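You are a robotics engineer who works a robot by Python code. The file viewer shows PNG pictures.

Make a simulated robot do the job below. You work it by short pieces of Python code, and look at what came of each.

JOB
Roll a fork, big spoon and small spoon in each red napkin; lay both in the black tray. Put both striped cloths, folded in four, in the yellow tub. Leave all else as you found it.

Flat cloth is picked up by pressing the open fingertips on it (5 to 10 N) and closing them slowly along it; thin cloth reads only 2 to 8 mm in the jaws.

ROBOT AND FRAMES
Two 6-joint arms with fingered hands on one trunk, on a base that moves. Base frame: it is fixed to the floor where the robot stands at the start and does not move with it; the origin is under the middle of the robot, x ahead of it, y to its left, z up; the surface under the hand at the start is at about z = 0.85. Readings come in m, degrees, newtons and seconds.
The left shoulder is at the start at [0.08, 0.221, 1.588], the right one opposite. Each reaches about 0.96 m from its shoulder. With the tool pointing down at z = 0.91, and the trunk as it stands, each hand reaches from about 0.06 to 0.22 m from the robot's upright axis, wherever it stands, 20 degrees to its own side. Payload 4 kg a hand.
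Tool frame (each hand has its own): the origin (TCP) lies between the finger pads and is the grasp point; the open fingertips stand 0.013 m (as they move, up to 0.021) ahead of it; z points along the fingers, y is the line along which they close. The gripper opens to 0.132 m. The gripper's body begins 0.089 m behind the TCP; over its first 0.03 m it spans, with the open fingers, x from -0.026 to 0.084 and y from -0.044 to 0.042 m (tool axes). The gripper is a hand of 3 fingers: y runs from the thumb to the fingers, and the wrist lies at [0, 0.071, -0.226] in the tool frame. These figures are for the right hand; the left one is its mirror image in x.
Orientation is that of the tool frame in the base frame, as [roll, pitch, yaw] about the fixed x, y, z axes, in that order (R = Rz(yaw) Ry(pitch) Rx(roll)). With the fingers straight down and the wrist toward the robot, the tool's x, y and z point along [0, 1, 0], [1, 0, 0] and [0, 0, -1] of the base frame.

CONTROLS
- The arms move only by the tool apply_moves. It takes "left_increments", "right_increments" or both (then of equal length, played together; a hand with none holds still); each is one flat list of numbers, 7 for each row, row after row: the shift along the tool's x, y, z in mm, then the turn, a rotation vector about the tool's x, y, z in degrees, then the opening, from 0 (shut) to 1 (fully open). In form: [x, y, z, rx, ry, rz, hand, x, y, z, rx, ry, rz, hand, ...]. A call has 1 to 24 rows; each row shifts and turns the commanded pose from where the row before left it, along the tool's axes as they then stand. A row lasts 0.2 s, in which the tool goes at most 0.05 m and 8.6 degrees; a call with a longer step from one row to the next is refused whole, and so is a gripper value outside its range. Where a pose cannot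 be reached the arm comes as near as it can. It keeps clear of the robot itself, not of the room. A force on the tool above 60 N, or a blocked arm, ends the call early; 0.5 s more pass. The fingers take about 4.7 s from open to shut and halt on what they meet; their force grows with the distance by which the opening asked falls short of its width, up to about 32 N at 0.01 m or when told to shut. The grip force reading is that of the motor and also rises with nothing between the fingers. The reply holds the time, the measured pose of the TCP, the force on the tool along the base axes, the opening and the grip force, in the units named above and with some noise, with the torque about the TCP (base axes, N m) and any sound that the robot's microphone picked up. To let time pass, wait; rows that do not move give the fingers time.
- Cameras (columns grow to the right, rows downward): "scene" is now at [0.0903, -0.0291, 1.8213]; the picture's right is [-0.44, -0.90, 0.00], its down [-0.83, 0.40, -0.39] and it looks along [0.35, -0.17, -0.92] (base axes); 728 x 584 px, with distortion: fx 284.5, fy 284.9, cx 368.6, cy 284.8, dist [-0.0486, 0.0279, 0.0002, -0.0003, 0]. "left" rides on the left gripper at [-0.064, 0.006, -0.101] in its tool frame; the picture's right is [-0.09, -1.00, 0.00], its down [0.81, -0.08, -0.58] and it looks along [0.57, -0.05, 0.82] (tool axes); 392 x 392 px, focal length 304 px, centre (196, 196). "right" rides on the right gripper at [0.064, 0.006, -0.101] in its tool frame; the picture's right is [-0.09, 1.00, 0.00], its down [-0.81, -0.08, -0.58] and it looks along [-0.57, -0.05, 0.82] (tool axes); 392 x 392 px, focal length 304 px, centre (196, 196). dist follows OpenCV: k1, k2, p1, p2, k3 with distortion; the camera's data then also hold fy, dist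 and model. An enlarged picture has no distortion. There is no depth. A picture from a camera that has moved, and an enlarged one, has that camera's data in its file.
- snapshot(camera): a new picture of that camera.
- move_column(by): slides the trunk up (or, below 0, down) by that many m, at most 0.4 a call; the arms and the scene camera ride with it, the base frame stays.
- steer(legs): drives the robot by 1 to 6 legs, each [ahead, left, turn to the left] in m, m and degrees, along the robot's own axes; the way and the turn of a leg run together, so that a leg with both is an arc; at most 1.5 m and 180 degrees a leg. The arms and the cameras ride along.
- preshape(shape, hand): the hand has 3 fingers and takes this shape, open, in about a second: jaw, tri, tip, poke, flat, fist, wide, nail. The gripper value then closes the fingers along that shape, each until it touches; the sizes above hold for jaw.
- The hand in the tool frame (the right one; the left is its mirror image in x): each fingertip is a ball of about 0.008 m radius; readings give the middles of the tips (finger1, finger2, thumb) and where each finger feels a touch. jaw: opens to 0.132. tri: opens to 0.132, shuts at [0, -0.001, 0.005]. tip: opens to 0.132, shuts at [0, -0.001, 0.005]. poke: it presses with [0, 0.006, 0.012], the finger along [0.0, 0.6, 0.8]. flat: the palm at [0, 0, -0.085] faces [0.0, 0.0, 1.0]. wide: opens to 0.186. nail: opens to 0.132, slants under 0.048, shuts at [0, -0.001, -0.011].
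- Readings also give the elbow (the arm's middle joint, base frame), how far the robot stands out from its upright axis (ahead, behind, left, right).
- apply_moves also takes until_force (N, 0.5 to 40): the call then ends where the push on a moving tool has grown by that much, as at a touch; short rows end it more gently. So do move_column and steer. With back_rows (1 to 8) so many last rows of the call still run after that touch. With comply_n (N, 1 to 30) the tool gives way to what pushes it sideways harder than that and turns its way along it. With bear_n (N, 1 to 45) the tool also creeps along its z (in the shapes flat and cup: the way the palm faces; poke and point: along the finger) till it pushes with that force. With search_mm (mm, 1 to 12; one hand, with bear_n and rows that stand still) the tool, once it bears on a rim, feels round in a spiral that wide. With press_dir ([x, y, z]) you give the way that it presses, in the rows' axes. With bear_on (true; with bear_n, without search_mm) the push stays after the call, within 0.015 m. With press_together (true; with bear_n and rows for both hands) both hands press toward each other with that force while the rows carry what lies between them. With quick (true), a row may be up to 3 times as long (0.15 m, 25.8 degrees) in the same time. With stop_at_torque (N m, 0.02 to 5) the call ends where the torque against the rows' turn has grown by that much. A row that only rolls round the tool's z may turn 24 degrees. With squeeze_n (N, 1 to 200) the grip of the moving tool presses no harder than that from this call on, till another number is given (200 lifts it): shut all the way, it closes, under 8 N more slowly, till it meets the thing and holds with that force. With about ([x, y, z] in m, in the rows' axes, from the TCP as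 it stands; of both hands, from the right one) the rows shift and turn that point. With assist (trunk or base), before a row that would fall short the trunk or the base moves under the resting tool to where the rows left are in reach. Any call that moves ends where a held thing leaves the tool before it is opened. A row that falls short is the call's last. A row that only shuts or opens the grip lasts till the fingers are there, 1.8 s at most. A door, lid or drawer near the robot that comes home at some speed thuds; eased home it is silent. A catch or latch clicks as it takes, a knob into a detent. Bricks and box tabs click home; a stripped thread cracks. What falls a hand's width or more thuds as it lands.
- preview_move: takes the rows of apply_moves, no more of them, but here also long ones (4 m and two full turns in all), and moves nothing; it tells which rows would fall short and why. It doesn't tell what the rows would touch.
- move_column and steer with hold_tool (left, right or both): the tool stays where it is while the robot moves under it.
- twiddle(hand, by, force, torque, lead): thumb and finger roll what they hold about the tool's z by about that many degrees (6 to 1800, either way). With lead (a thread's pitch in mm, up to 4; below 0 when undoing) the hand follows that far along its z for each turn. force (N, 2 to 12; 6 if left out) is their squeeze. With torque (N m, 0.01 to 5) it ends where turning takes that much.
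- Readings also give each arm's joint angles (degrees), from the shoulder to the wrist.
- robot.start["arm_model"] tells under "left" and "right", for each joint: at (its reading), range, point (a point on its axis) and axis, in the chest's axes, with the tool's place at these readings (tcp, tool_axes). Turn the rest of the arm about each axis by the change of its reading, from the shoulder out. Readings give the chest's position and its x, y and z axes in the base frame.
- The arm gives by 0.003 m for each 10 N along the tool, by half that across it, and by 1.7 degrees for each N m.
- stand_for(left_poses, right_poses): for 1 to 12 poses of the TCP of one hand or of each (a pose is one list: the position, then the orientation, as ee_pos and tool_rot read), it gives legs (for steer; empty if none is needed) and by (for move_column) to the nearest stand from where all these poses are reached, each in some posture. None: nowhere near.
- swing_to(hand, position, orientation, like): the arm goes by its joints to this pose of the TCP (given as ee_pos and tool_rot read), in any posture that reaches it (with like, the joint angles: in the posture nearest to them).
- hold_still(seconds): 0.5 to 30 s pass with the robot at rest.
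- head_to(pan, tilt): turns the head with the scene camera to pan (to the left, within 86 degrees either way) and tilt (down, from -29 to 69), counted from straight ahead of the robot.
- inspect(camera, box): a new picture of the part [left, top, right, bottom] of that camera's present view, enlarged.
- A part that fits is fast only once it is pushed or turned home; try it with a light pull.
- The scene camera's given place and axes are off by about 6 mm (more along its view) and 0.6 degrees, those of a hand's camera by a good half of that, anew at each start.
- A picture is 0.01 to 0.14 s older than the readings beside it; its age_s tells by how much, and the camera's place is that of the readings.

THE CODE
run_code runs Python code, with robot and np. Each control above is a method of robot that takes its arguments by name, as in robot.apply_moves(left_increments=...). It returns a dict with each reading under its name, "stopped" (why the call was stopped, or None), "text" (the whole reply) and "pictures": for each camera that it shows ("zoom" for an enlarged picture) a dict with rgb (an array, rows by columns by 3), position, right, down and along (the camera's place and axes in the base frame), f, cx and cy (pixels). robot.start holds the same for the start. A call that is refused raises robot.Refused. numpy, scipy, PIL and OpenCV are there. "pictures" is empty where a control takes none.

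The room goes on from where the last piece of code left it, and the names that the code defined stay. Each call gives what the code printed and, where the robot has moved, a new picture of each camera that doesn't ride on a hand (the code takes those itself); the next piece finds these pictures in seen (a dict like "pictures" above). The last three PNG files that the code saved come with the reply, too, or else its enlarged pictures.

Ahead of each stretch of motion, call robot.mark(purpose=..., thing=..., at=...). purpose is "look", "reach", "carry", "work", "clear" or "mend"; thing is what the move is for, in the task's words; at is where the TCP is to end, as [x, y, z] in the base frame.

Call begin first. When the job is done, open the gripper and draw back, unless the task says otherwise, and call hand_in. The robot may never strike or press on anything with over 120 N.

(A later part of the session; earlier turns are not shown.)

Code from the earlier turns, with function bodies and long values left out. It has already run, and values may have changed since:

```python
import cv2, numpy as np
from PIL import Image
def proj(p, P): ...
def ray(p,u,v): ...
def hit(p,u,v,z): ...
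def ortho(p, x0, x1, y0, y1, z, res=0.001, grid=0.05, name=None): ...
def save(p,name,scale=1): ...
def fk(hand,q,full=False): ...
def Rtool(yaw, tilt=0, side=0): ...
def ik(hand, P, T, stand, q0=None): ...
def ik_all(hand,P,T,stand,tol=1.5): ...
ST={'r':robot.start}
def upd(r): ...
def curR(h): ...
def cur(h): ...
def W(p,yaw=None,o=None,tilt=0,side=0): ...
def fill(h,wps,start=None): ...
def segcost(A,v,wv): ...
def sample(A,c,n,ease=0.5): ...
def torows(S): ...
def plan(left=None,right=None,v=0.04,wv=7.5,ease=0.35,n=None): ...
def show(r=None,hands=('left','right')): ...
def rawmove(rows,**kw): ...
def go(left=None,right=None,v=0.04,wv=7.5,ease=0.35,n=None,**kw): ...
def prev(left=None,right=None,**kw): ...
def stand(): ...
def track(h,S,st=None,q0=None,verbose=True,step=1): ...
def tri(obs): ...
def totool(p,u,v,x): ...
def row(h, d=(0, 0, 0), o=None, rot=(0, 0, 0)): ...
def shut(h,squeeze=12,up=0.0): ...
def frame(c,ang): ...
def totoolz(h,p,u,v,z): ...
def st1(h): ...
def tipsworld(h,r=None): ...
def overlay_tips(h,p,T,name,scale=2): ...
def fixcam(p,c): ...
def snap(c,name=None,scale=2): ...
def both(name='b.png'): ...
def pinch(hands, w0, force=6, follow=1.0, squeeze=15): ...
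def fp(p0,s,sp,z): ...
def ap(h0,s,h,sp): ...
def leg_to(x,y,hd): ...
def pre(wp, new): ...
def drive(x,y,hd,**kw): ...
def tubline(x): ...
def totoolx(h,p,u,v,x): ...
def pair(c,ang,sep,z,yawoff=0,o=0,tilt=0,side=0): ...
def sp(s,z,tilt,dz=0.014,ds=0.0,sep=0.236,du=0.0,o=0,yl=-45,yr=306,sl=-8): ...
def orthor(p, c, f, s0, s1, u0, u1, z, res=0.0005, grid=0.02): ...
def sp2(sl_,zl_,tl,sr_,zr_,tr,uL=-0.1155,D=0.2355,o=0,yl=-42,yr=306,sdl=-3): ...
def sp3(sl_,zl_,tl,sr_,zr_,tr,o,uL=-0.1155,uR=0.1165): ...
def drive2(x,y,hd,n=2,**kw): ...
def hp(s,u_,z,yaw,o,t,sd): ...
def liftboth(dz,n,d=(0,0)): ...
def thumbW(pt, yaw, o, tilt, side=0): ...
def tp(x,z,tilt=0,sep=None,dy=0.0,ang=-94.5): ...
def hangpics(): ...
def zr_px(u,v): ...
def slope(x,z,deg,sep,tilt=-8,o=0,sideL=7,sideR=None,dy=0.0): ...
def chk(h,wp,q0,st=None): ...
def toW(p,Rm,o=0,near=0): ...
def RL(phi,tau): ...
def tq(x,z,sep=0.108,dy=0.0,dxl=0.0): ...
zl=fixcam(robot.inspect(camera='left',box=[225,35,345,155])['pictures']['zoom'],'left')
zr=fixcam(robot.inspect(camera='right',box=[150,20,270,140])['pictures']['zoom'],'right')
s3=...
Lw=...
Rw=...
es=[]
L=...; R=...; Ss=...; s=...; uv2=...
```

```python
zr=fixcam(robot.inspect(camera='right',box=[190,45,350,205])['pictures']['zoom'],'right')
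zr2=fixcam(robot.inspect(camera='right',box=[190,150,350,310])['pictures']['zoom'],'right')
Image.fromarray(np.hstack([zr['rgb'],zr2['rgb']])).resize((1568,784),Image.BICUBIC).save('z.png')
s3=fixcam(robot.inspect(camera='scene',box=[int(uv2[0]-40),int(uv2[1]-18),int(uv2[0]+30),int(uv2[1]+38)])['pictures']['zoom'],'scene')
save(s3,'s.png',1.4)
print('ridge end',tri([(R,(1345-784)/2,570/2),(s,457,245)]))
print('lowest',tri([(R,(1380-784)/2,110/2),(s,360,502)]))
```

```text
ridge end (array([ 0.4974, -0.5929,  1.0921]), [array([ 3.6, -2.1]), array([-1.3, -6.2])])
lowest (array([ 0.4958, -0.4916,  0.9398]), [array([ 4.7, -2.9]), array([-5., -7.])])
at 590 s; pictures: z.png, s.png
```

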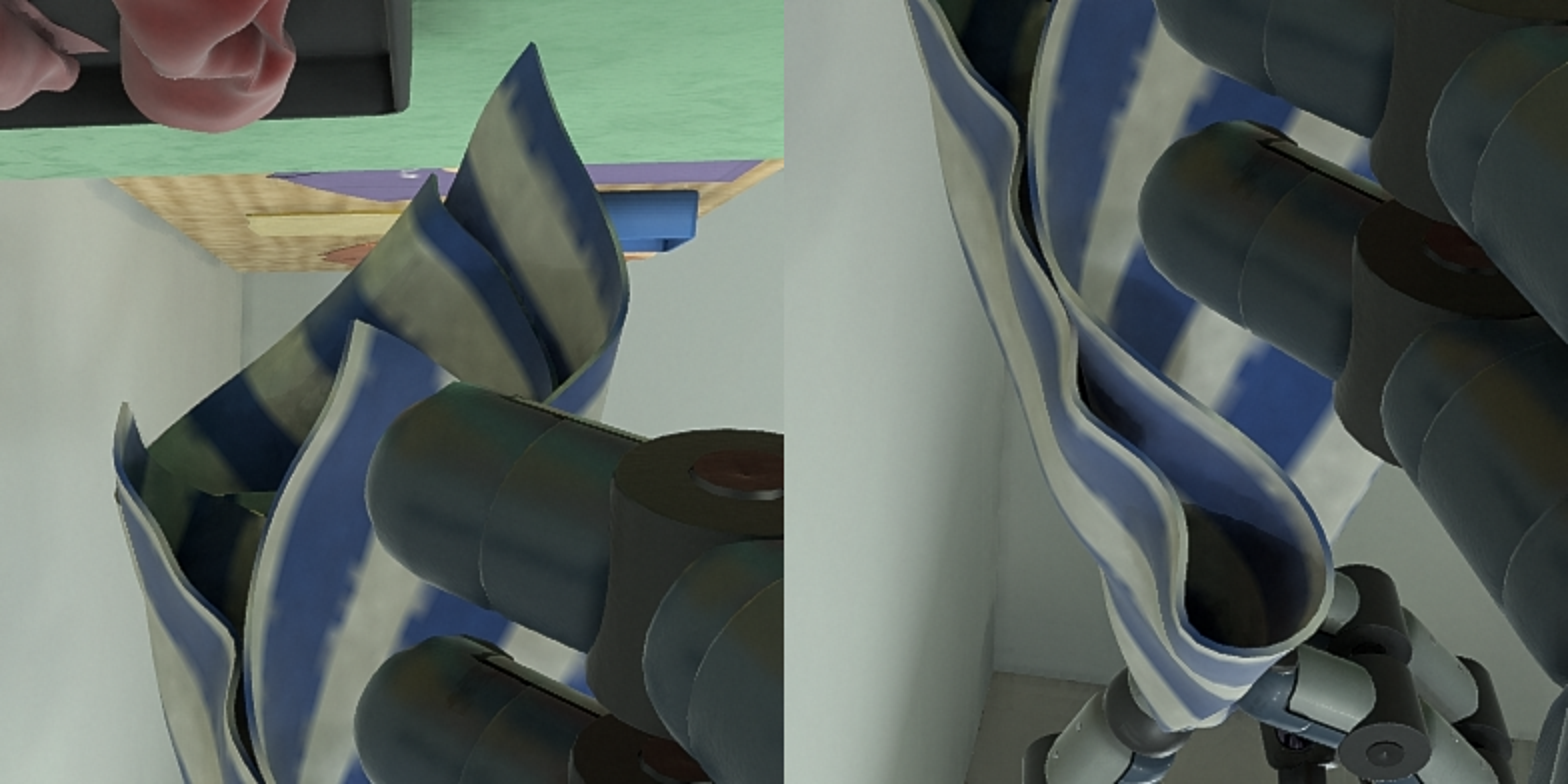

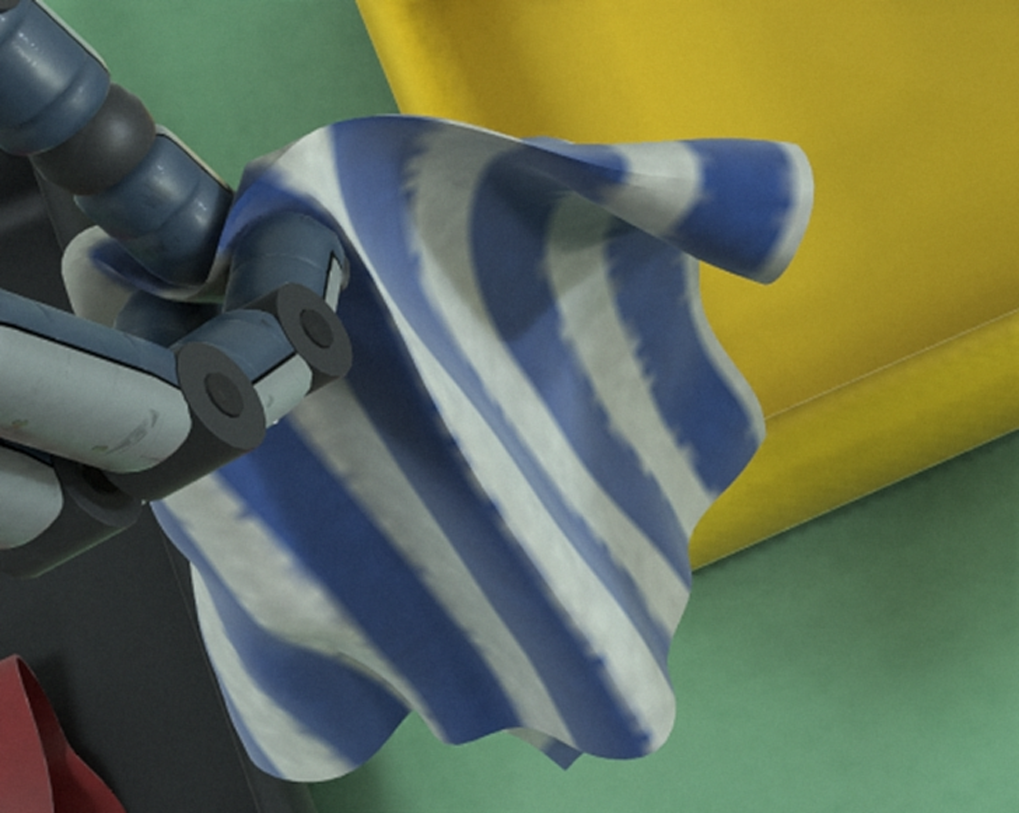

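```python
print('c1',tri([(zr,357/2,320/2),(s3,765/1.4,432/1.4)]))
print('c1 blue/white on end edge',tri([(zr,440/2,372/2),(s3,714/1.4,497/1.4)]))
for a in ((305,450),(262,530),(245,640)):
    best=min(((np.abs(np.array(tri([(zr,a[0]/2,a[1]/2),(s3,b[0]/1.4,b[1]/1.4)])[1])).sum(),b) for b in [(745,385),(735,365),(722,345),(708,325),(700,300),(697,270)]))
    print(a,best,tri([(zr,a[0]/2,a[1]/2),(s3,best[1][0]/1.4,best[1][1]/1.4)])[0])
print(R['position'])
for yy in (-0.54,-0.55,-0.56,-0.57):
    d=ray(zr,125/2,402/2); t=(yy-zr['position'][1])/d[1]; print('A',np.round(zr['position']+t*d,3))
```

```text
c1 (array([ 0.5161, -0.5593,  0.9861]), [array([11.2, -6.7]), array([ -5.5, -11.3])])
c1 blue/white on end edge (array([ 0.505 , -0.5456,  0.9925]), [array([12.5, -7. ]), array([ -6.8, -12.9])])
(305, 450) (np.float64(10.0), (708, 325)) [ 0.5259 -0.5601  1.0056]
(262, 530) (np.float64(9.8), (697, 270)) [ 0.5309 -0.5635  1.0165]
(245, 640) (np.float64(37.9), (697, 270)) [ 0.5283 -0.5651  1.029 ]
[ 0.4992 -0.7718  0.9966]
A [ 0.556 -0.54   0.999]
A [ 0.553 -0.55   0.999]
A [ 0.551 -0.56   0.999]
A [ 0.548 -0.57   0.999]
at 590 s; pictures: none, as the robot has not moved
```

```python
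robot.mark(purpose='mend',thing='blue striped cloth: take a corner',at=[0.5175,-0.547,1.003])
r=go(right=[W((0.519,-0.60,1.008),256,0.25,-3,-72),W((0.518,-0.566,1.003),256,0.22,-3,-74)],v=0.02); show(r)
L,R=both('x.png')
s3=fixcam(robot.inspect(camera='scene',box=[int(uv2[0]-40),int(uv2[1]-18),int(uv2[0]+30),int(uv2[1]+38)])['pictures']['zoom'],'scene')
save(s3,'s.png',1)
```

```text
t 591.9 stopped: None | base [-0.0065, -0.5622, -5.0] chest z 1.4647
  left [ 0.4995 -0.5003  1.1405] [-94.5 -15.   20.1] w 0.0031 g 15.2 F [1.0, 0.3, 0.1] q [-6.7, 0.6, 0.0, 139.3, 9.4, -82.4, -164.1]
  right [ 0.5179 -0.5655  1.0029] [256.2  -2.8 -73.9] w 0.031 g 0.1 F [-2.6, -2.3, -0.4] q [-11.1, -6.8, 0.0, 98.9, 65.6, -30.9, -170.4]
at 592 s; pictures: scene, x.png, s.png
```

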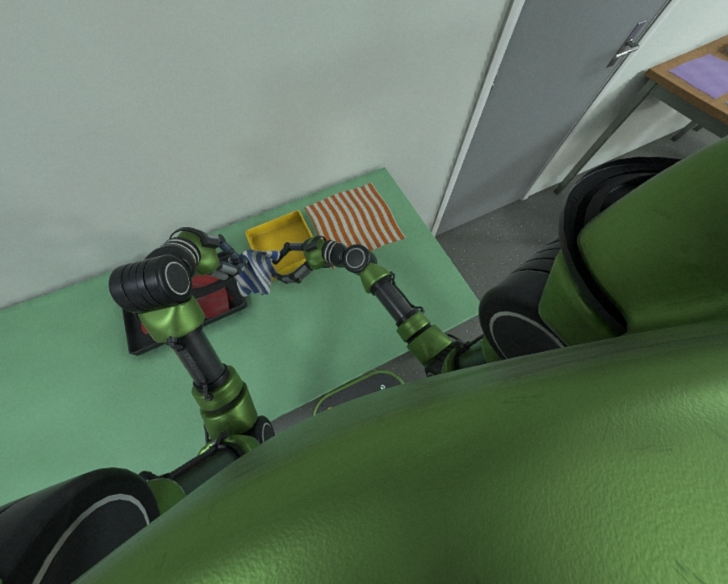

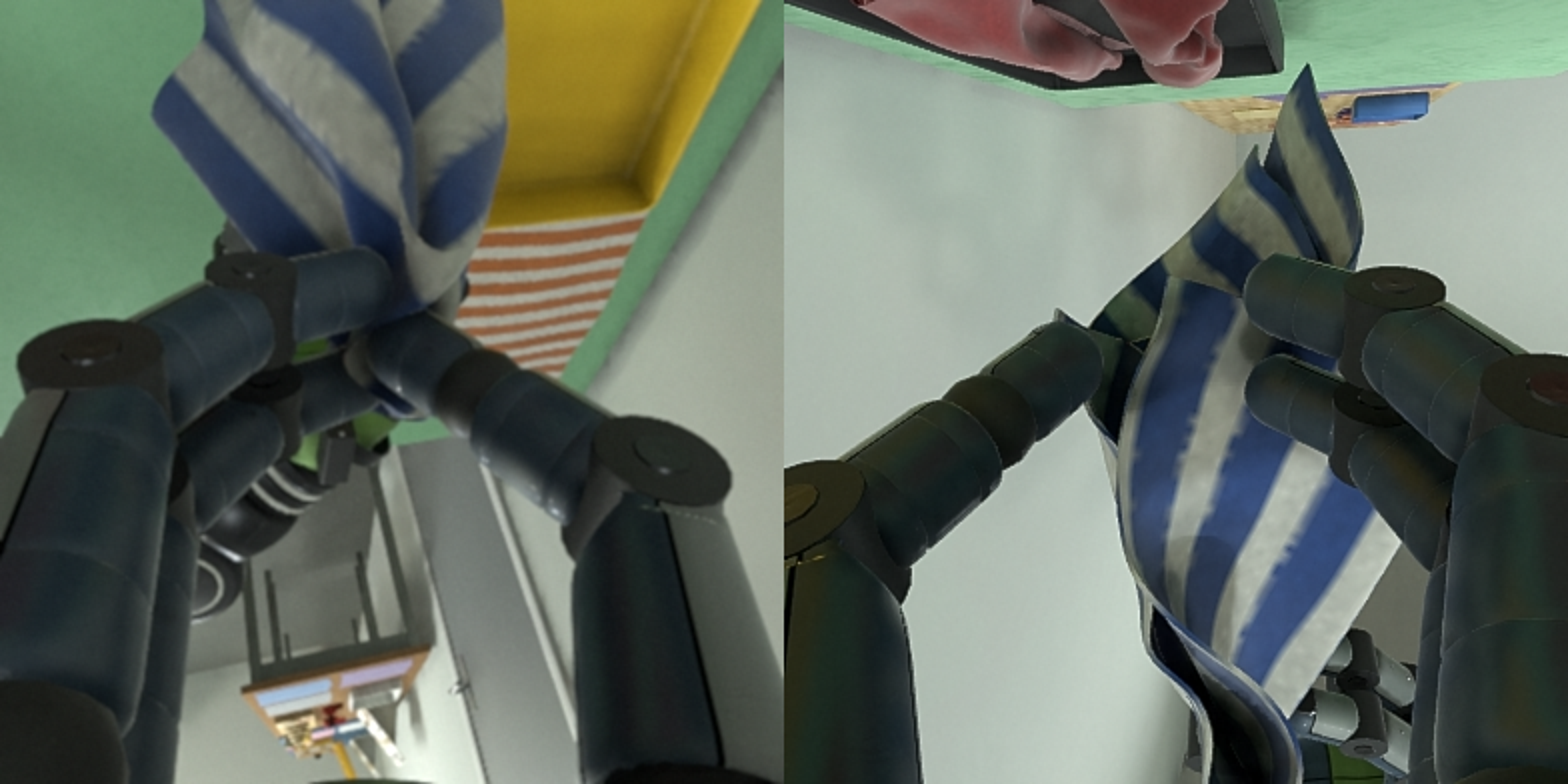

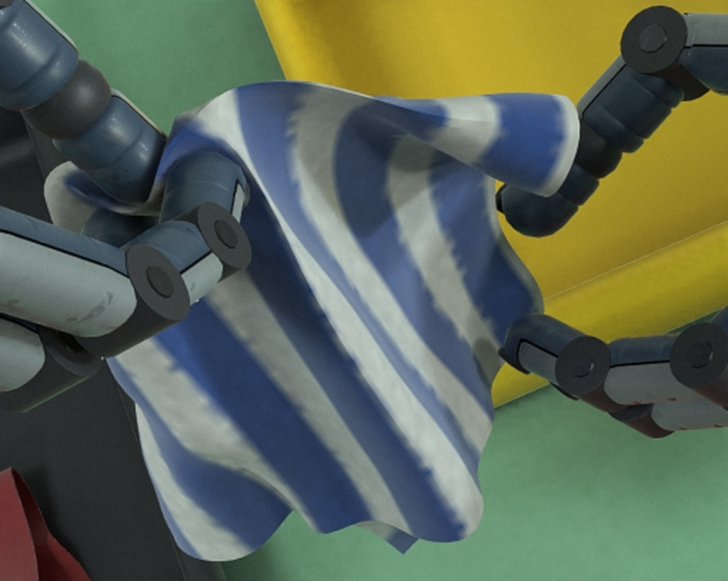

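```python
c1=tri([(zr,357/2,320/2),(R,(1170-784)/2,278/2)]); cA=tri([(zr,125/2,402/2),(R,(1058-784)/2,310/2)])
print(c1,cA)
c=cur('right'); Rm=curR('right')
for t in ST['r']['right_fingertips']: print(np.round(c[:3]+Rm@np.array(t),4))
print('in tool frame',np.round(Rm.T@(c1[0]-c[:3]),4),np.round(Rm.T@(cA[0]-c[:3]),4))
```

```text
(array([ 0.5195, -0.5566,  0.9874]), [array([-0.9, -1. ]), array([0.7, 0.6])]) (array([ 0.5574, -0.5326,  0.9991]), [array([0.2, 0.2]), array([-0.1, -0.1])])
[ 0.4963 -0.5587  0.9888]
[ 0.4975 -0.5524  1.0115]
[ 0.541  -0.5688  1.0029]
in tool frame [0.0124 0.0014 0.013 ] [-0.0063 -0.0303  0.0412]
at 592 s; pictures: none, as the robot has not moved
```

```python
rows=np.array([[-1,0,7,0,0,0,0.22],[-2,1,9,0,0,0,0.22],[-1,1,8,0,0,0,0.18],[0,1,3,0,0,0,0.12],[0,0,0,0,0,0,0],[0,0,0,0,0,0,0]],float)
r=rawmove({'right':rows},squeeze_n=15); show(r); st1('right')
L,R=both('x.png')
s3=fixcam(robot.inspect(camera='scene',box=[int(uv2[0]-40),int(uv2[1]-18),int(uv2[0]+30),int(uv2[1]+38)])['pictures']['zoom'],'scene')
save(s3,'s.png',1)
```

```text
t 594.9 stopped: None | base [-0.0065, -0.5622, -5.0] chest z 1.4647
  left [ 0.4995 -0.5003  1.1405] [-94.5 -14.9  20.1] w 0.0031 g 15.3 F [0.9, 0.4, 0.0] q [-6.7, 0.6, 0.0, 139.3, 9.4, -82.4, -164.1]
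  right [ 0.5212 -0.5383  0.9993] [256.1  -2.8 -73.9] w 0.0 g 15.7 F [-2.9, -3.0, -0.1] q [-15.6, -5.6, 0.0, 97.1, 62.9, -26.6, -167.5]
[0.5212, -0.5383, 0.9993] w 0.0 g 15.7 F [-2.9, -3.0, -0.1] touch None tips [[0.0115, 0.004, 0.0055], [-0.012, 0.0046, 0.0065], [0.0001, -0.0056, 0.0048]]
at 596 s; pictures: scene, x.png, s.png
```

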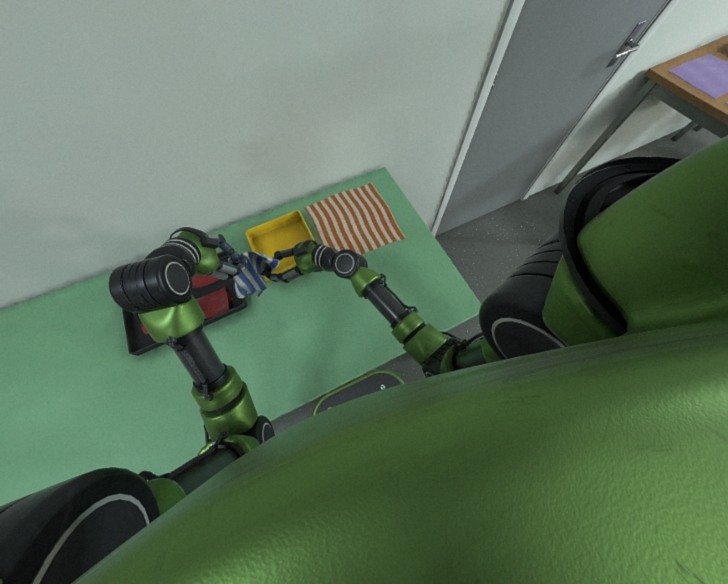

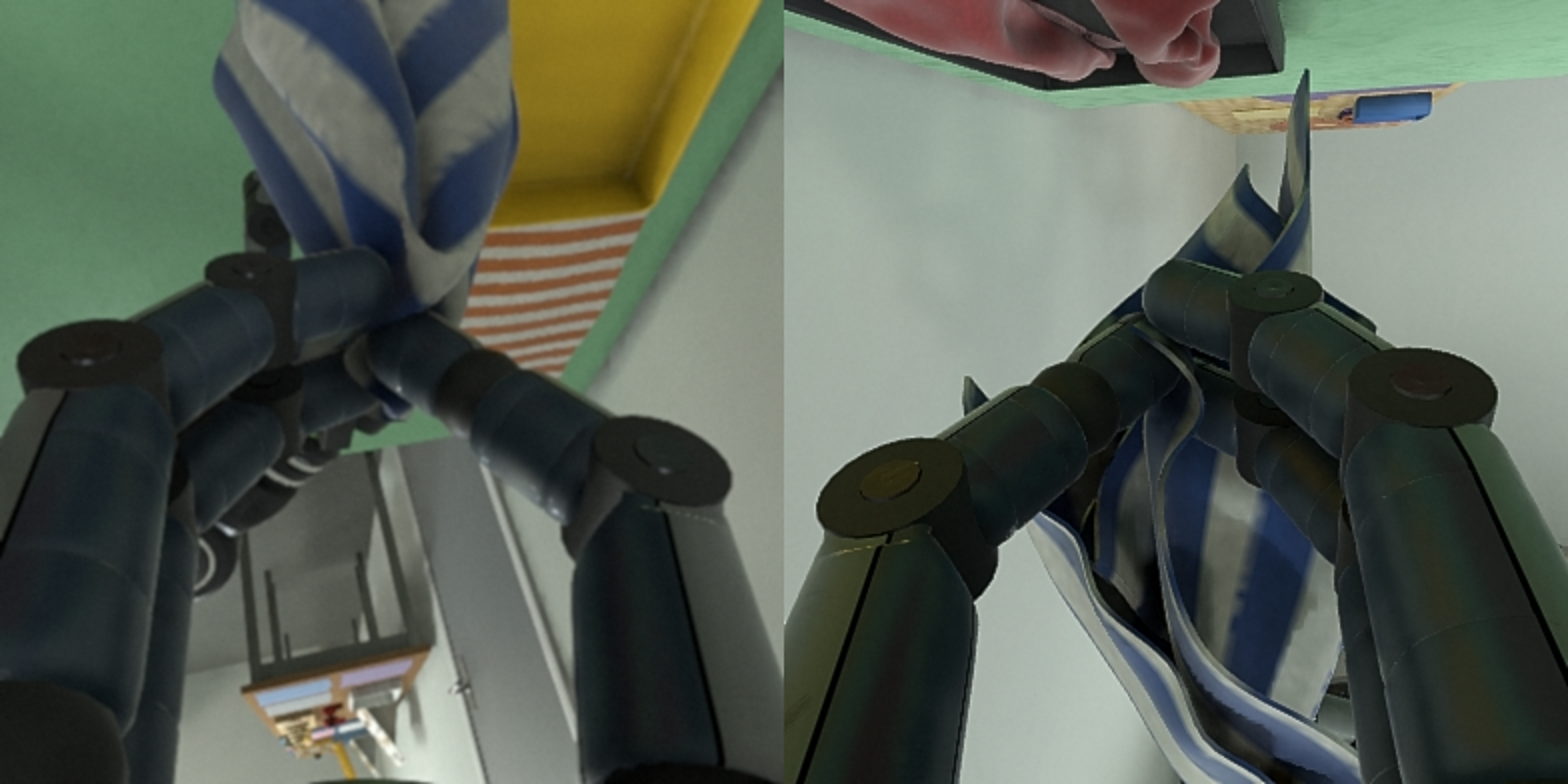

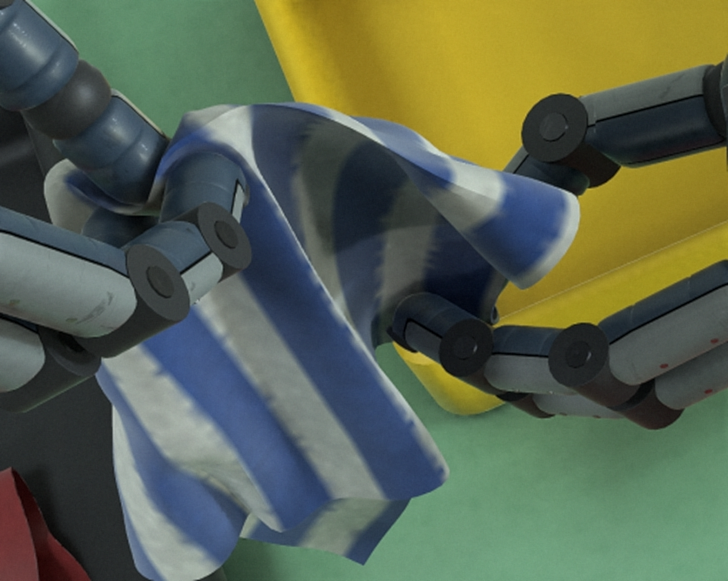

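```python
robot.mark(purpose='mend',thing='blue striped cloth: lift the corner',at=[0.46,-0.615,1.17])
Lw=[W((0.48,-0.495,1.125),-94.5,0,-15,20),W((0.46,-0.49,1.10),-94.5,0,-12,20)]
Rw=[W((0.495,-0.595,1.05),256,0,-8,-58),W((0.46,-0.605,1.15),256,0,-18,-35)]
Ss,rows=plan(Lw,Rw,0.025,7,0.35,None)
print(np.round(np.linalg.norm(Ss['left'][:,:3]-Ss['right'][:,:3],axis=1),3))
es=[]
for h in Ss:
    e,Q=track(h,Ss[h],verbose=False); es.append(e); print(h,e,len(Q),np.round(Q[-1]))
if max(es)<3:
    r=rawmove(rows); show(r)
    L,R=both('x.png')
```

```text
[0.148 0.142 0.137 0.132 0.121 0.113 0.112 0.118 0.125]
left 1.3367291429918659e-11 9 [  -7.   -8.    0.  140.   10.  -78. -165.]
right 2.4461324673402724e-12 9 [ -25.   -6.    0.  141.   -5.  -69. -140.]
t 598.4 stopped: None | base [-0.0065, -0.5622, -5.0] chest z 1.4647
  left [ 0.4599 -0.4902  1.1001] [-94.6 -12.3  19.9] w 0.0031 g 15.1 F [0.6, 0.0, 0.9] q [-6.2, -8.4, 0.0, 141.2, 10.0, -78.0, -165.2]
  right [ 0.4595 -0.6056  1.1495] [255.7 -18.1 -35.4] w 0.0 g 15.0 F [-1.4, -1.5, -0.5] q [-25.5, -6.5, 0.0, 141.4, -6.0, -68.3, -138.6]
at 599 s; pictures: scene, x.png
```

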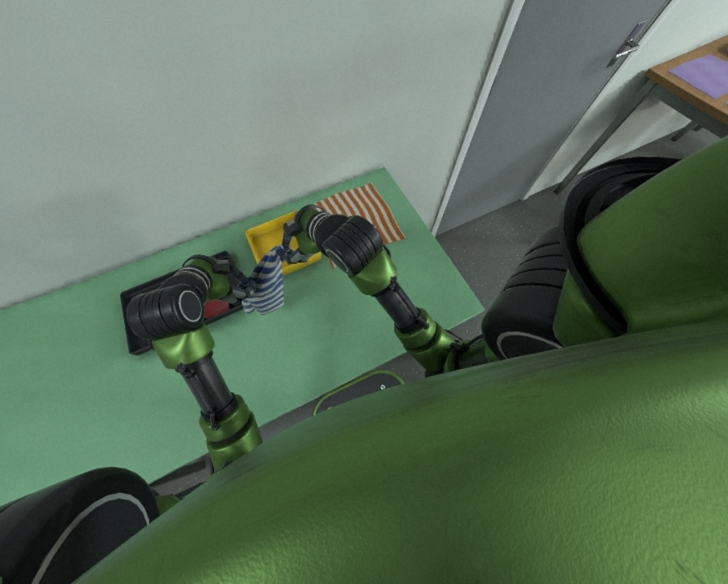

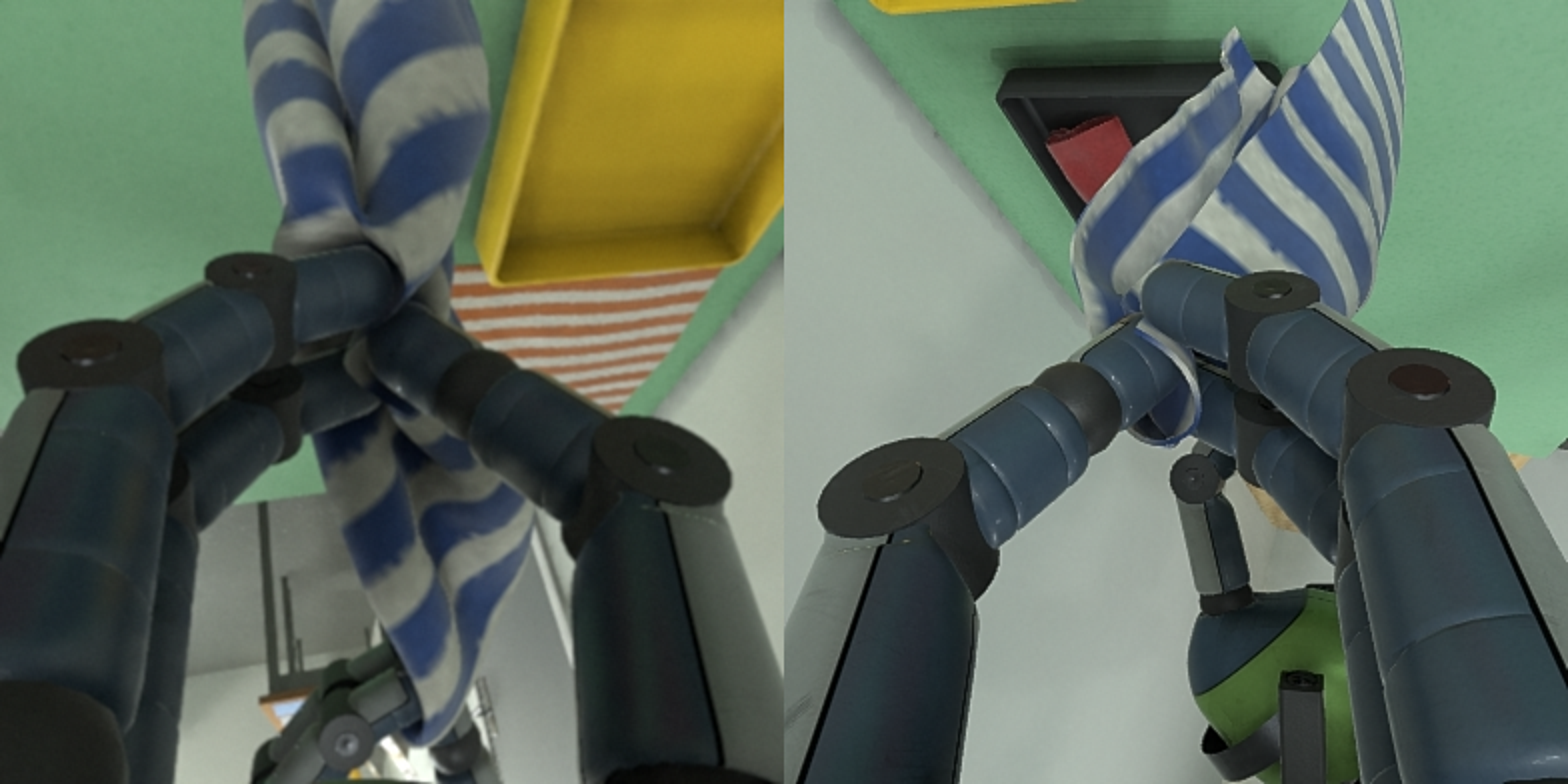

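```python
robot.mark(purpose='mend',thing='blue striped cloth: hang it open from the corner',at=[0.46,-0.605,1.27])
r=upd(robot.move_column(by=0.118)); show(r)
r=rawmove({'left':np.array([row('left',o=0.25)])})
Lw=[W((0.46,-0.45,1.215),-92,0.4,-12,28),W((0.46,-0.42,1.13),-88,0.5,-8,48),W((0.46,-0.45,1.03),-85,0.5,-4,68)]
Ss,rows=plan(Lw,None,0.035,7,0.35,None)
e,Q=track('left',Ss['left'],verbose=False); print(e,np.round(Q[-1]))
if e<3:
    r=rawmove(rows); show(r)
    robot.hold_still(seconds=0.8)
    L,R=both('x.png')
    uv2=proj(seen['scene'],np.array([0.46,-0.60,1.08]))
    s=fixcam(robot.inspect(camera='scene',box=[int(uv2[0]-75),int(uv2[1]-60),int(uv2[0]+75),int(uv2[1]+60)])['pictures']['zoom'],'scene')
    save(s,'s.png',1)
```

```text
t 601.0 stopped: None | base [-0.0065, -0.5622, -5.0] chest z 1.5828
  left [ 0.46   -0.4896  1.2169] [-94.6 -12.2  19.8] w 0.0031 g 15.0 F [0.3, -0.1, 0.2] q [-6.0, -8.4, 0.0, 141.0, 10.2, -77.9, -165.3]
  right [ 0.4591 -0.6061  1.2673] [255.8 -18.  -35.4] w 0.0 g 14.4 F [-1.8, -1.9, 0.0] q [-25.4, -6.5, 0.0, 141.4, -5.8, -68.4, -138.7]
53.70154907783372 [  19.  -14.    0.  103.   56.  -55. -172.]
at 602 s; pictures: scene
```

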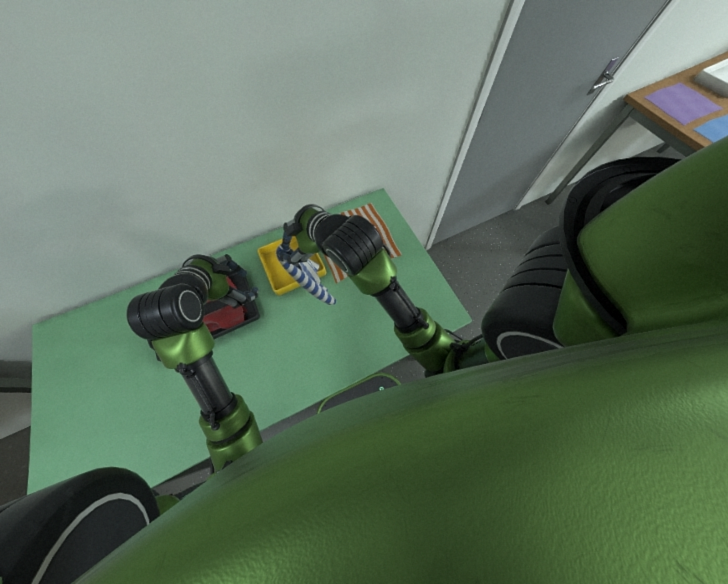

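```python
robot.hold_still(seconds=1.5)
L,R=both('x.png')
uv2=proj(seen['scene'],np.array([0.46,-0.60,1.08]))
s=fixcam(robot.inspect(camera='scene',box=[int(uv2[0]-60),int(uv2[1]-52),int(uv2[0]+60),int(uv2[1]+44)])['pictures']['zoom'],'scene')
save(s,'s.png',1.3)
```

```text
at 608 s; pictures: scene, x.png, s.png
```

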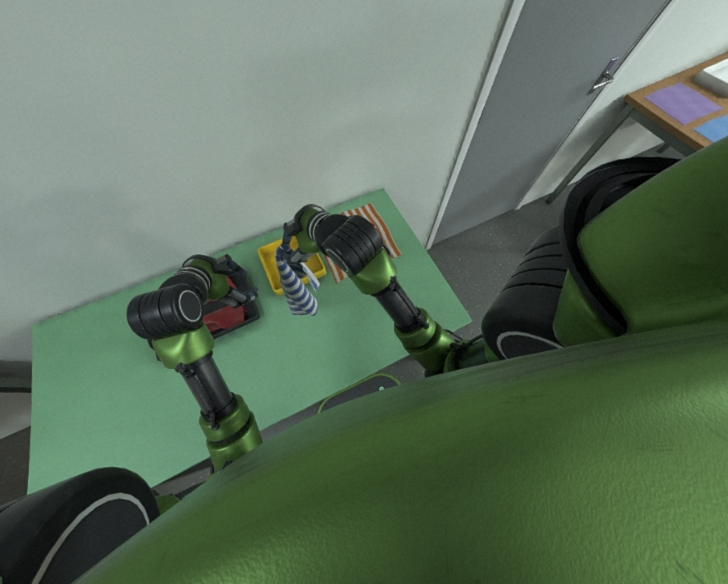

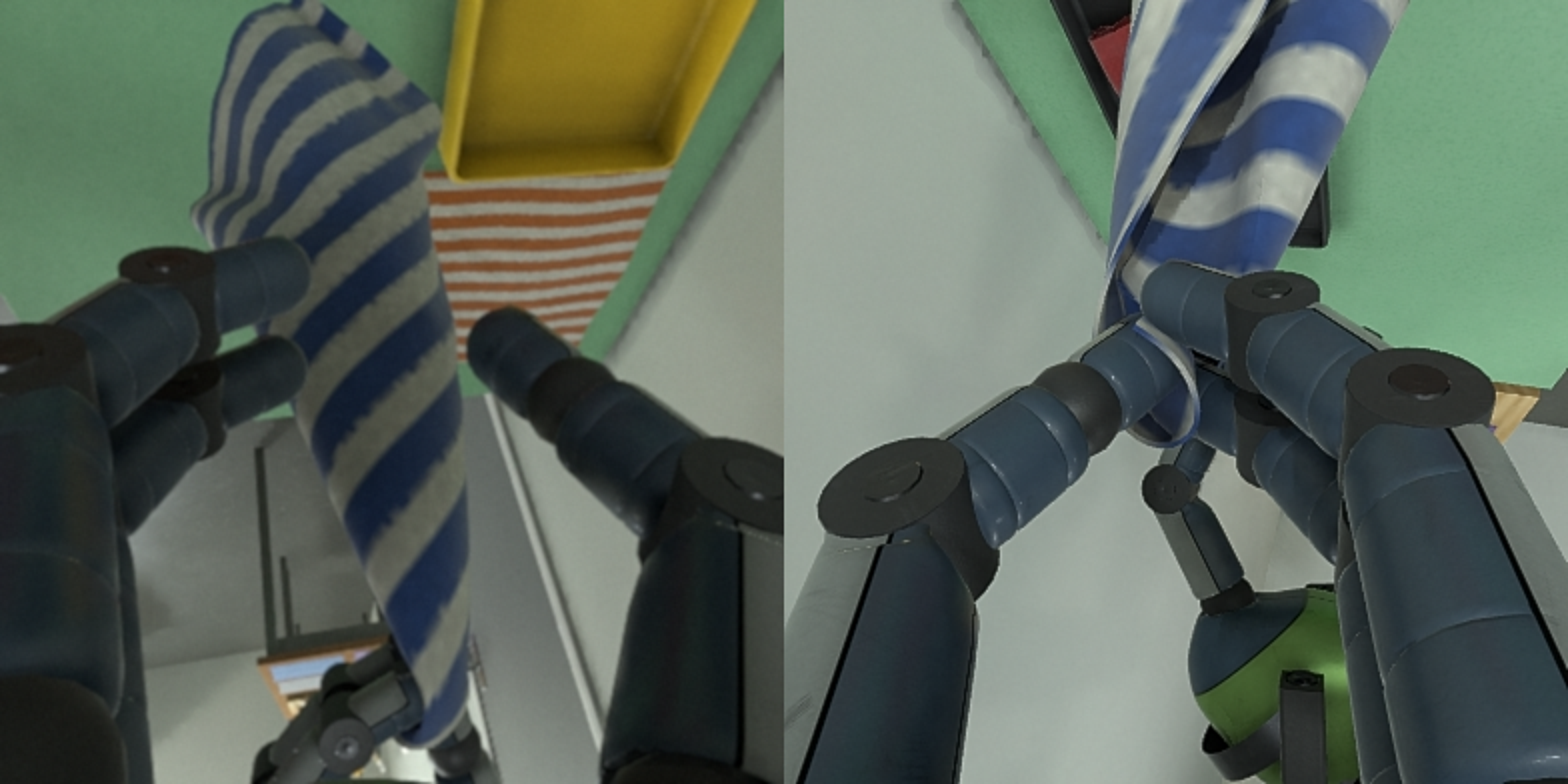

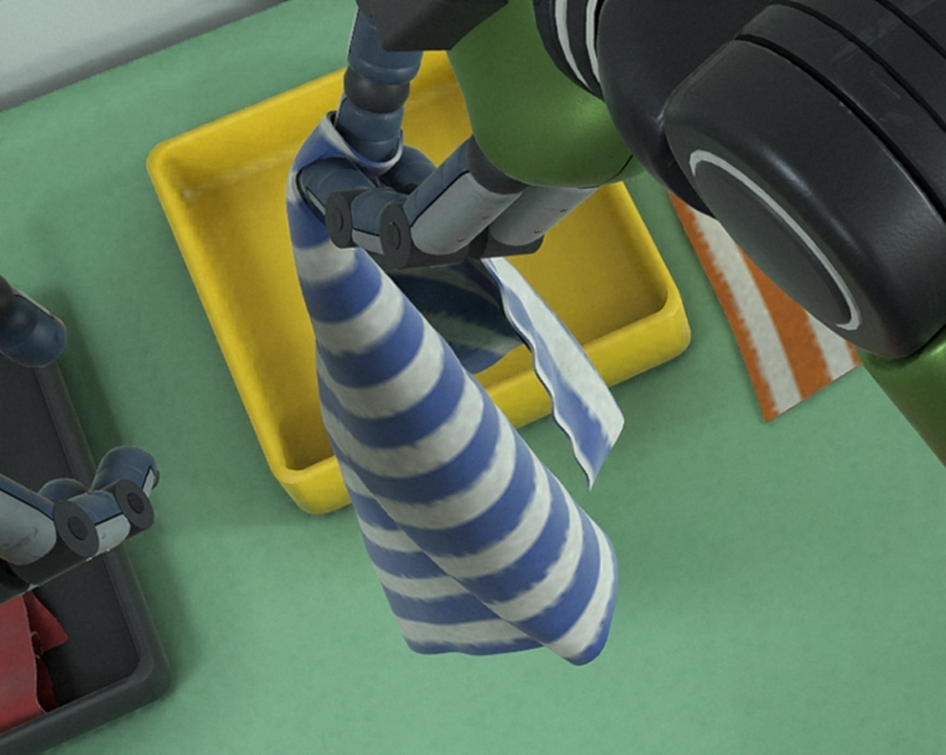

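```python
A2=(-0.08,-0.724,35)
def rp(a,l,z,st=None):
    st=st or stand(); h=np.radians(st[2]); return np.array([st[0]+a*np.cos(h)-l*np.sin(h),st[1]+a*np.sin(h)+l*np.cos(h),z])
stA=(*A2,stand()[3])
for wp in (W(rp(0.56,-0.02,1.265,stA),35+172,0,0,-45),W(rp(0.56,-0.02,1.265,stA),35+172,0,0,-60),W(rp(0.56,-0.02,1.265,stA),35+172,0,-15,-50)):
    print('R',chk('right',wp,[-30,10,0,110,-50,-80,-70],stA))
for wp in (W(rp(0.42,0.03,1.02,stA),35-5,0,0,70),W(rp(0.50,0.0,1.0,stA),35-5,0,0,75),W(rp(0.42,0.06,1.02,stA),35-20,0,0,70)):
    print('L',chk('left',wp,[-10,-10,0,90,-50,-20,-50],stA))
```

```text
R (array([ -42.,   17.,  111.,  -68., -115.,  -63.]), np.float64(3.9))
R (array([ -45.,   12.,  111.,  -74., -108.,  -49.]), np.float64(0.0))
R (array([ -46.,   18.,  104.,  -82., -113.,  -67.]), np.float64(0.0))
L (array([-64., -14.,  91., -73., -96.,   2.]), np.float64(0.0))
L (array([-54.,  -2.,  73., -79., -87.,   9.]), np.float64(0.0))
L (array([-53., -25.,  99., -79., -72.,  -1.]), np.float64(0.0))
at 608 s; pictures: none, as the robot has not moved
```

```python
robot.mark(purpose='mend',thing='blue striped cloth: carry to the free table',at=list(rp(0.56,0.02,1.265,stA)))
r=drive2(*A2)
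hd=stand()[2]
Rw=[W(rp(0.50,-0.01,1.268),hd+235,0,-12,-45),W(rp(0.56,0.02,1.262),hd+172,0,0,-58)]
Lw=[W(rp(0.44,0.17,1.17),hd-70,0.4,-8,38),W(rp(0.40,0.15,1.08),hd-40,0.45,-3,58),W(rp(0.40,0.07,1.02),hd-12,0.45,0,72)]
Ss,rows=plan(Lw,Rw,0.03,6,0.35,None)
es=[]
for h in Ss:
    e,Q=track(h,Ss[h],verbose=False); es.append(e); print(h,e,len(Q)); print(np.round(Q[::4]))
r=robot.preview_move(left_increments=[round(float(x),4) for x in rows['left'].ravel()],right_increments=[round(float(x),4) for x in rows['right'].ravel()]); print(r['text'][:300])
if max(es)<3 and r['text'].startswith('every'):
    robot.mark(purpose='mend',thing='blue striped cloth: reach for the second corner',at=list(Lw[-1][:3]))
    r=rawmove(rows); show(r)
    robot.hold_still(seconds=1.5)
    L,R=both('x.png')
    uv2=proj(snap('scene'),rp(0.55,0.02,1.03))
    s=fixcam(robot.inspect(camera='scene',box=[int(uv2[0]-60),int(uv2[1]-52),int(uv2[0]+60),int(uv2[1]+44)])['pictures']['zoom'],'scene')
    save(s,'s.png',1)
```

```text
t 611.1 stopped: None | base [-0.0763, -0.7285, 35.1] chest z 1.5827
  left [ 0.2295 -0.371   1.2171] [-54.7 -12.1  20. ] w 0.0335 g 0.0 F [0.6, 0.3, 0.0] q [-6.0, -8.3, 0.0, 141.1, 10.2, -78.2, -165.2]
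  right [ 0.3039 -0.4603  1.2674] [295.7 -18.  -35.3] w 0.0 g 15.5 F [-0.6, -2.6, 0.1] q [-25.4, -6.4, 0.0, 141.5, -5.8, -68.4, -138.7]
left 3.5273719251495404e-12 17
[[  -6.   -8.    0.  141.   10.  -78. -165.]
 [   9.  -17.    0.  138.   22.  -68. -163.]
 [  12.  -34.    0.  131.   23.  -35. -148.]
 [ -33.  -39.    0.  115.  -78.  -47.  -16.]
 [ -62.  -24.    0.   97.  -76.  -87.    5.]]
right 7.827091168642427e-11 17
[[ -26.   -6.    0.  141.   -6.  -68. -138.]
 [ -27.   -6.    0.  139.  -20.  -69. -119.]
 [ -37.   -2.    0.  133.  -47.  -80.  -87.]
 [ -46.    7.    0.  119.  -67.  -98.  -62.]
 [ -49.   16.    0.  106.  -74. -112.  -48.]]
every row is in reach
left fingertips at the last pose, as now bent (base frame): [[0.221, -0.464, 1.007], [0.228, -0.462, 1.03], [0.204, -0.417, 1.019]]
right fingertips at the last pose, as now bent (base frame): [[0.367, -0.39, 1.249], [0.378, -0.384, 1.27], [0.376, -0.395, 1.26]]
t 616.4 stopped: None | base [-0.0764, -0.7287, 35.0] chest z 1.5827
  left [ 0.211  -0.4427  1.0207] [23.  -0.  72.3] w 0.0583 g 0.0 F [-0.5, -0.4, 0.5] q [-61.8, -24.0, 0.0, 97.2, -76.8, -87.2, 5.0]
  right [ 0.3703 -0.3918  1.2623] [207.3   0.1 -57.9] w 0.0 g 15.0 F [0.7, -2.4, 1.0] q [-48.5, 16.0, 0.0, 106.3, -74.2, -111.2, -48.7]
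at 618 s; pictures: scene, x.png, s.png
```

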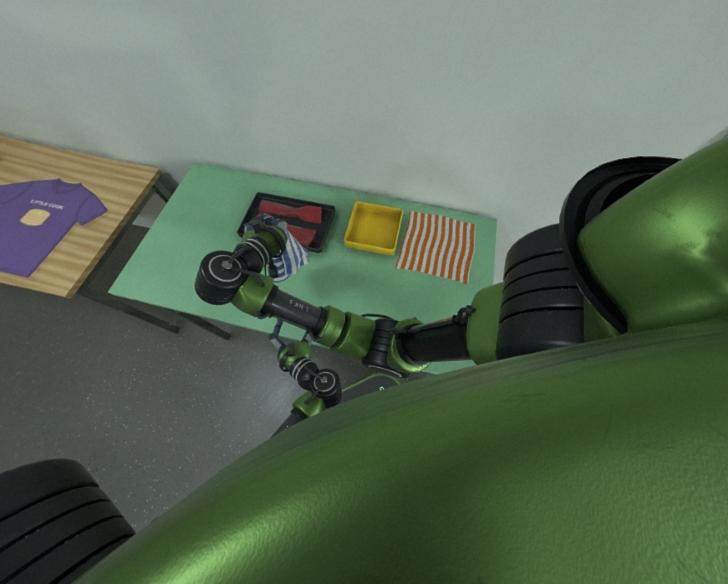

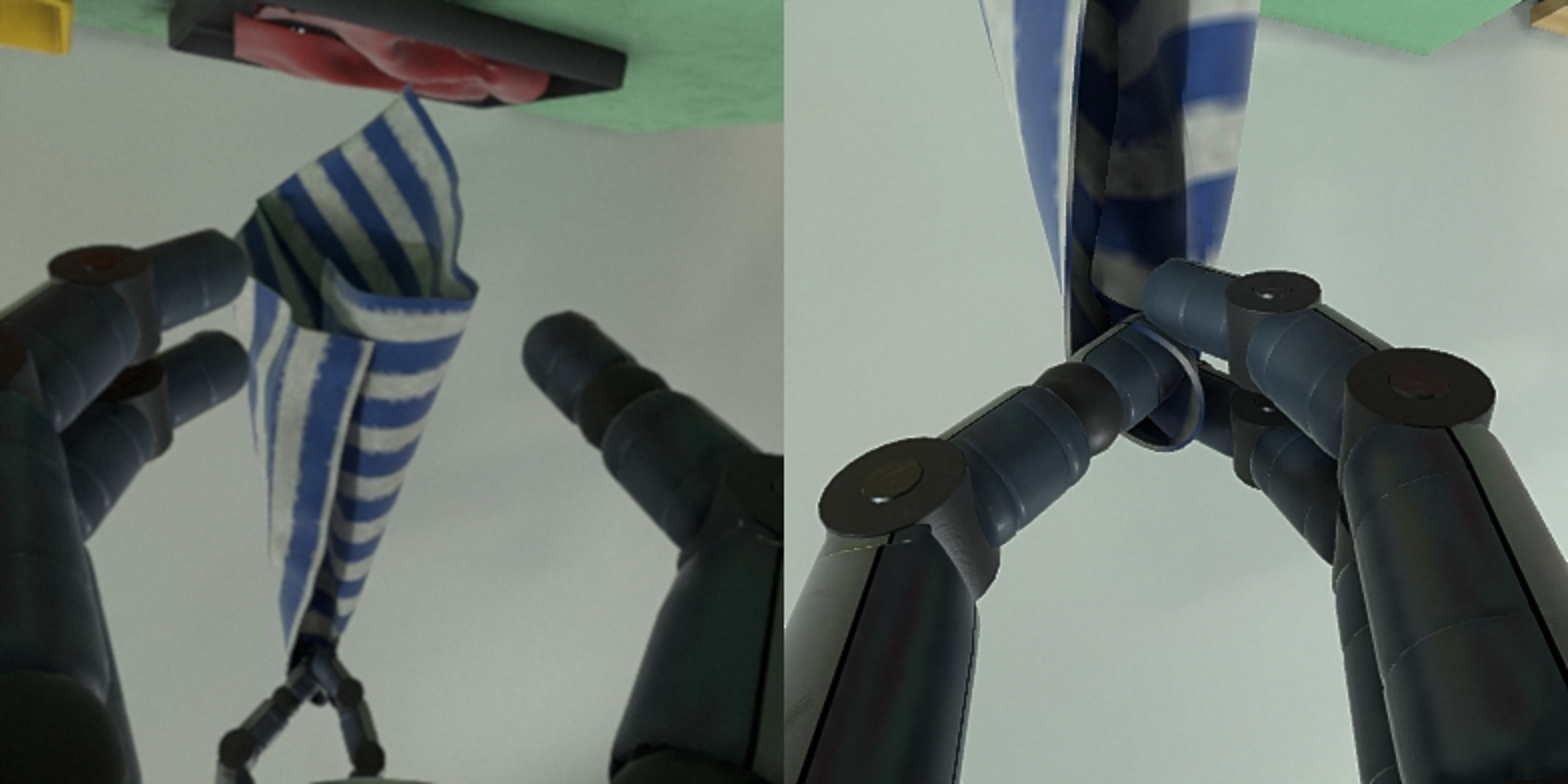

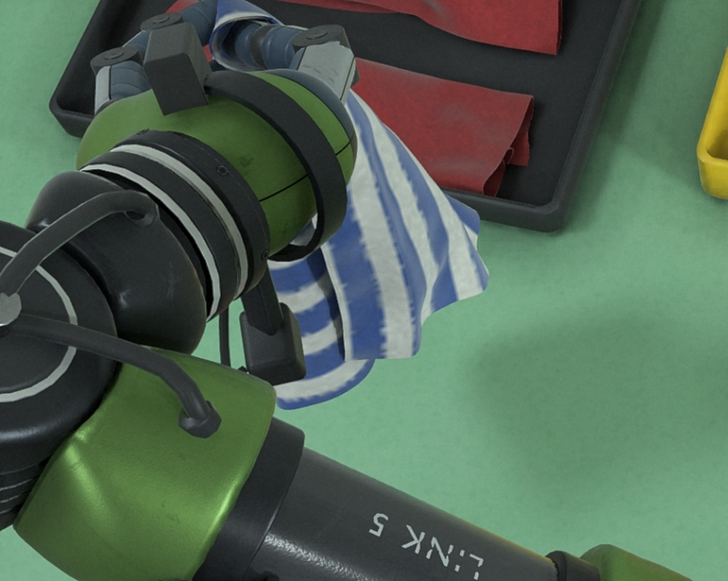

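```python
def rf(P):
    st=stand(); h=np.radians(st[2]); d=np.array(P[:2])-st[:2]; return np.round([d[0]*np.cos(h)+d[1]*np.sin(h),-d[0]*np.sin(h)+d[1]*np.cos(h),P[2]],4)
L1=L
for k,(a,b) in {'A':((374,342),(346,359)),'end':((297,326),(416,356)),'end2':((278,293),(432,313)),'bend':((478,290),(283,406))}.items():
    X,res=tri([(L,a[0]/2,a[1]/2),(s,*b)]); print(k,np.round(X,4),rf(X),res)
print(rf(cur('left')[:3]),rf(cur('right')[:3]))
stA=stand()
for yw in (-75,-65,-55,-45):
    print(yw,[chk('left',W(rp(0.52,0.03,1.02),35+yw,0,t,68),[-20,-10,0,90,40,-20,-120],stA) for t in (0,-15)])
```

```text
A [ 0.331  -0.3951  1.0488] [0.5251 0.0396 1.0488] [array([-3.6, -0.9]), array([-6.2,  1.1])]
end [ 0.3405 -0.4263  1.0438] [0.5149 0.0086 1.0438] [array([-4.9, -1.2]), array([-8.1,  0.5])]
end2 [ 0.3695 -0.4261  1.0355] [ 0.5389 -0.0079  1.0355] [array([-3.6, -0.9]), array([-6.3,  0.1])]
bend [ 0.3106 -0.3609  1.0233] [0.528  0.0793 1.0233] [array([-3.5, -0.9]), array([-5.5,  1.8])]
[0.3995 0.0694 1.0207] [0.5592 0.0198 1.2623]
-75 [(array([  -3.,   -9.,   91.,   61.,  -30., -172.]), np.float64(14.8)), (array([  -9.,  -12.,   96.,   53.,  -17., -172.]), np.float64(39.9))]
-65 [(array([  -6.,  -12.,   92.,   64.,  -17., -172.]), np.float64(3.0)), (array([ -8., -13.,  88., -56.,  15., -62.]), np.float64(0.0))]
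-55 [(array([ -13.,  -15.,   93.,    2.,   -5., -106.]), np.float64(0.0)), (array([ -16.,  -16.,   90.,   30.,   11., -145.]), np.float64(0.0))]
-45 [(array([-21., -17.,  94., -73., -18., -27.]), np.float64(0.0)), (array([ -24.,  -16.,   89.,   62.,   25., -172.]), np.float64(7.0))]
at 618 s; pictures: none, as the robot has not moved
```

```python
hd=stand()[2]
Lw=[W(rp(0.44,0.10,1.05),hd-38,0.35,3,62),W(rp(0.492,0.095,1.075),hd-68,0.25,4,55)]
Ss,rows=plan(Lw,None,0.02,6,0.35,None)
e,Q=track('left',Ss['left'],verbose=False); print(e); print(np.round(Q))
if e<3:
    r=rawmove(rows); show(r)
    L,R=both('x.png')
    s=fixcam(robot.inspect(camera='scene',box=[int(uv2[0]-45),int(uv2[1]-36),int(uv2[0]+35),int(uv2[1]+28)])['pictures']['zoom'],'scene')
    save(s,'s.png',1)
```

```text
1.773085895329786e-11
[[ -62.  -24.    0.   97.  -77.  -88.    5.]
 [ -57.  -27.    0.  101.  -77.  -80.    1.]
 [ -50.  -30.    0.  105.  -77.  -69.   -4.]
 [ -40.  -32.    0.  109.  -76.  -54.  -12.]
 [ -27.  -33.    0.  112.  -68.  -37.  -26.]
 [ -15.  -32.    0.  114.  -45.  -24.  -57.]
 [  -5.  -29.    0.  115.   -4.  -22. -103.]
 [  -0.  -25.    0.  115.   19.  -29. -131.]
 [   3.  -21.    0.  114.   29.  -35. -143.]
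 [   4.  -18.    0.  112.   34.  -40. -149.]
 [   5.  -15.    0.  111.   37.  -45. -154.]]
t 620.6 stopped: None | base [-0.0764, -0.7287, 35.0] chest z 1.5827
  left [ 0.2711 -0.3681  1.0747] [-32.8   3.9  54.8] w 0.0332 g 0.0 F [-0.3, 0.8, 0.0] q [4.7, -14.9, 0.0, 111.1, 36.2, -44.3, -153.5]
  right [ 0.3703 -0.3919  1.2622] [207.3   0.1 -57.9] w 0.0 g 15.6 F [0.8, -2.4, 1.0] q [-48.5, 15.9, 0.0, 106.4, -74.2, -111.3, -48.7]
at 621 s; pictures: scene, x.png, s.png
```

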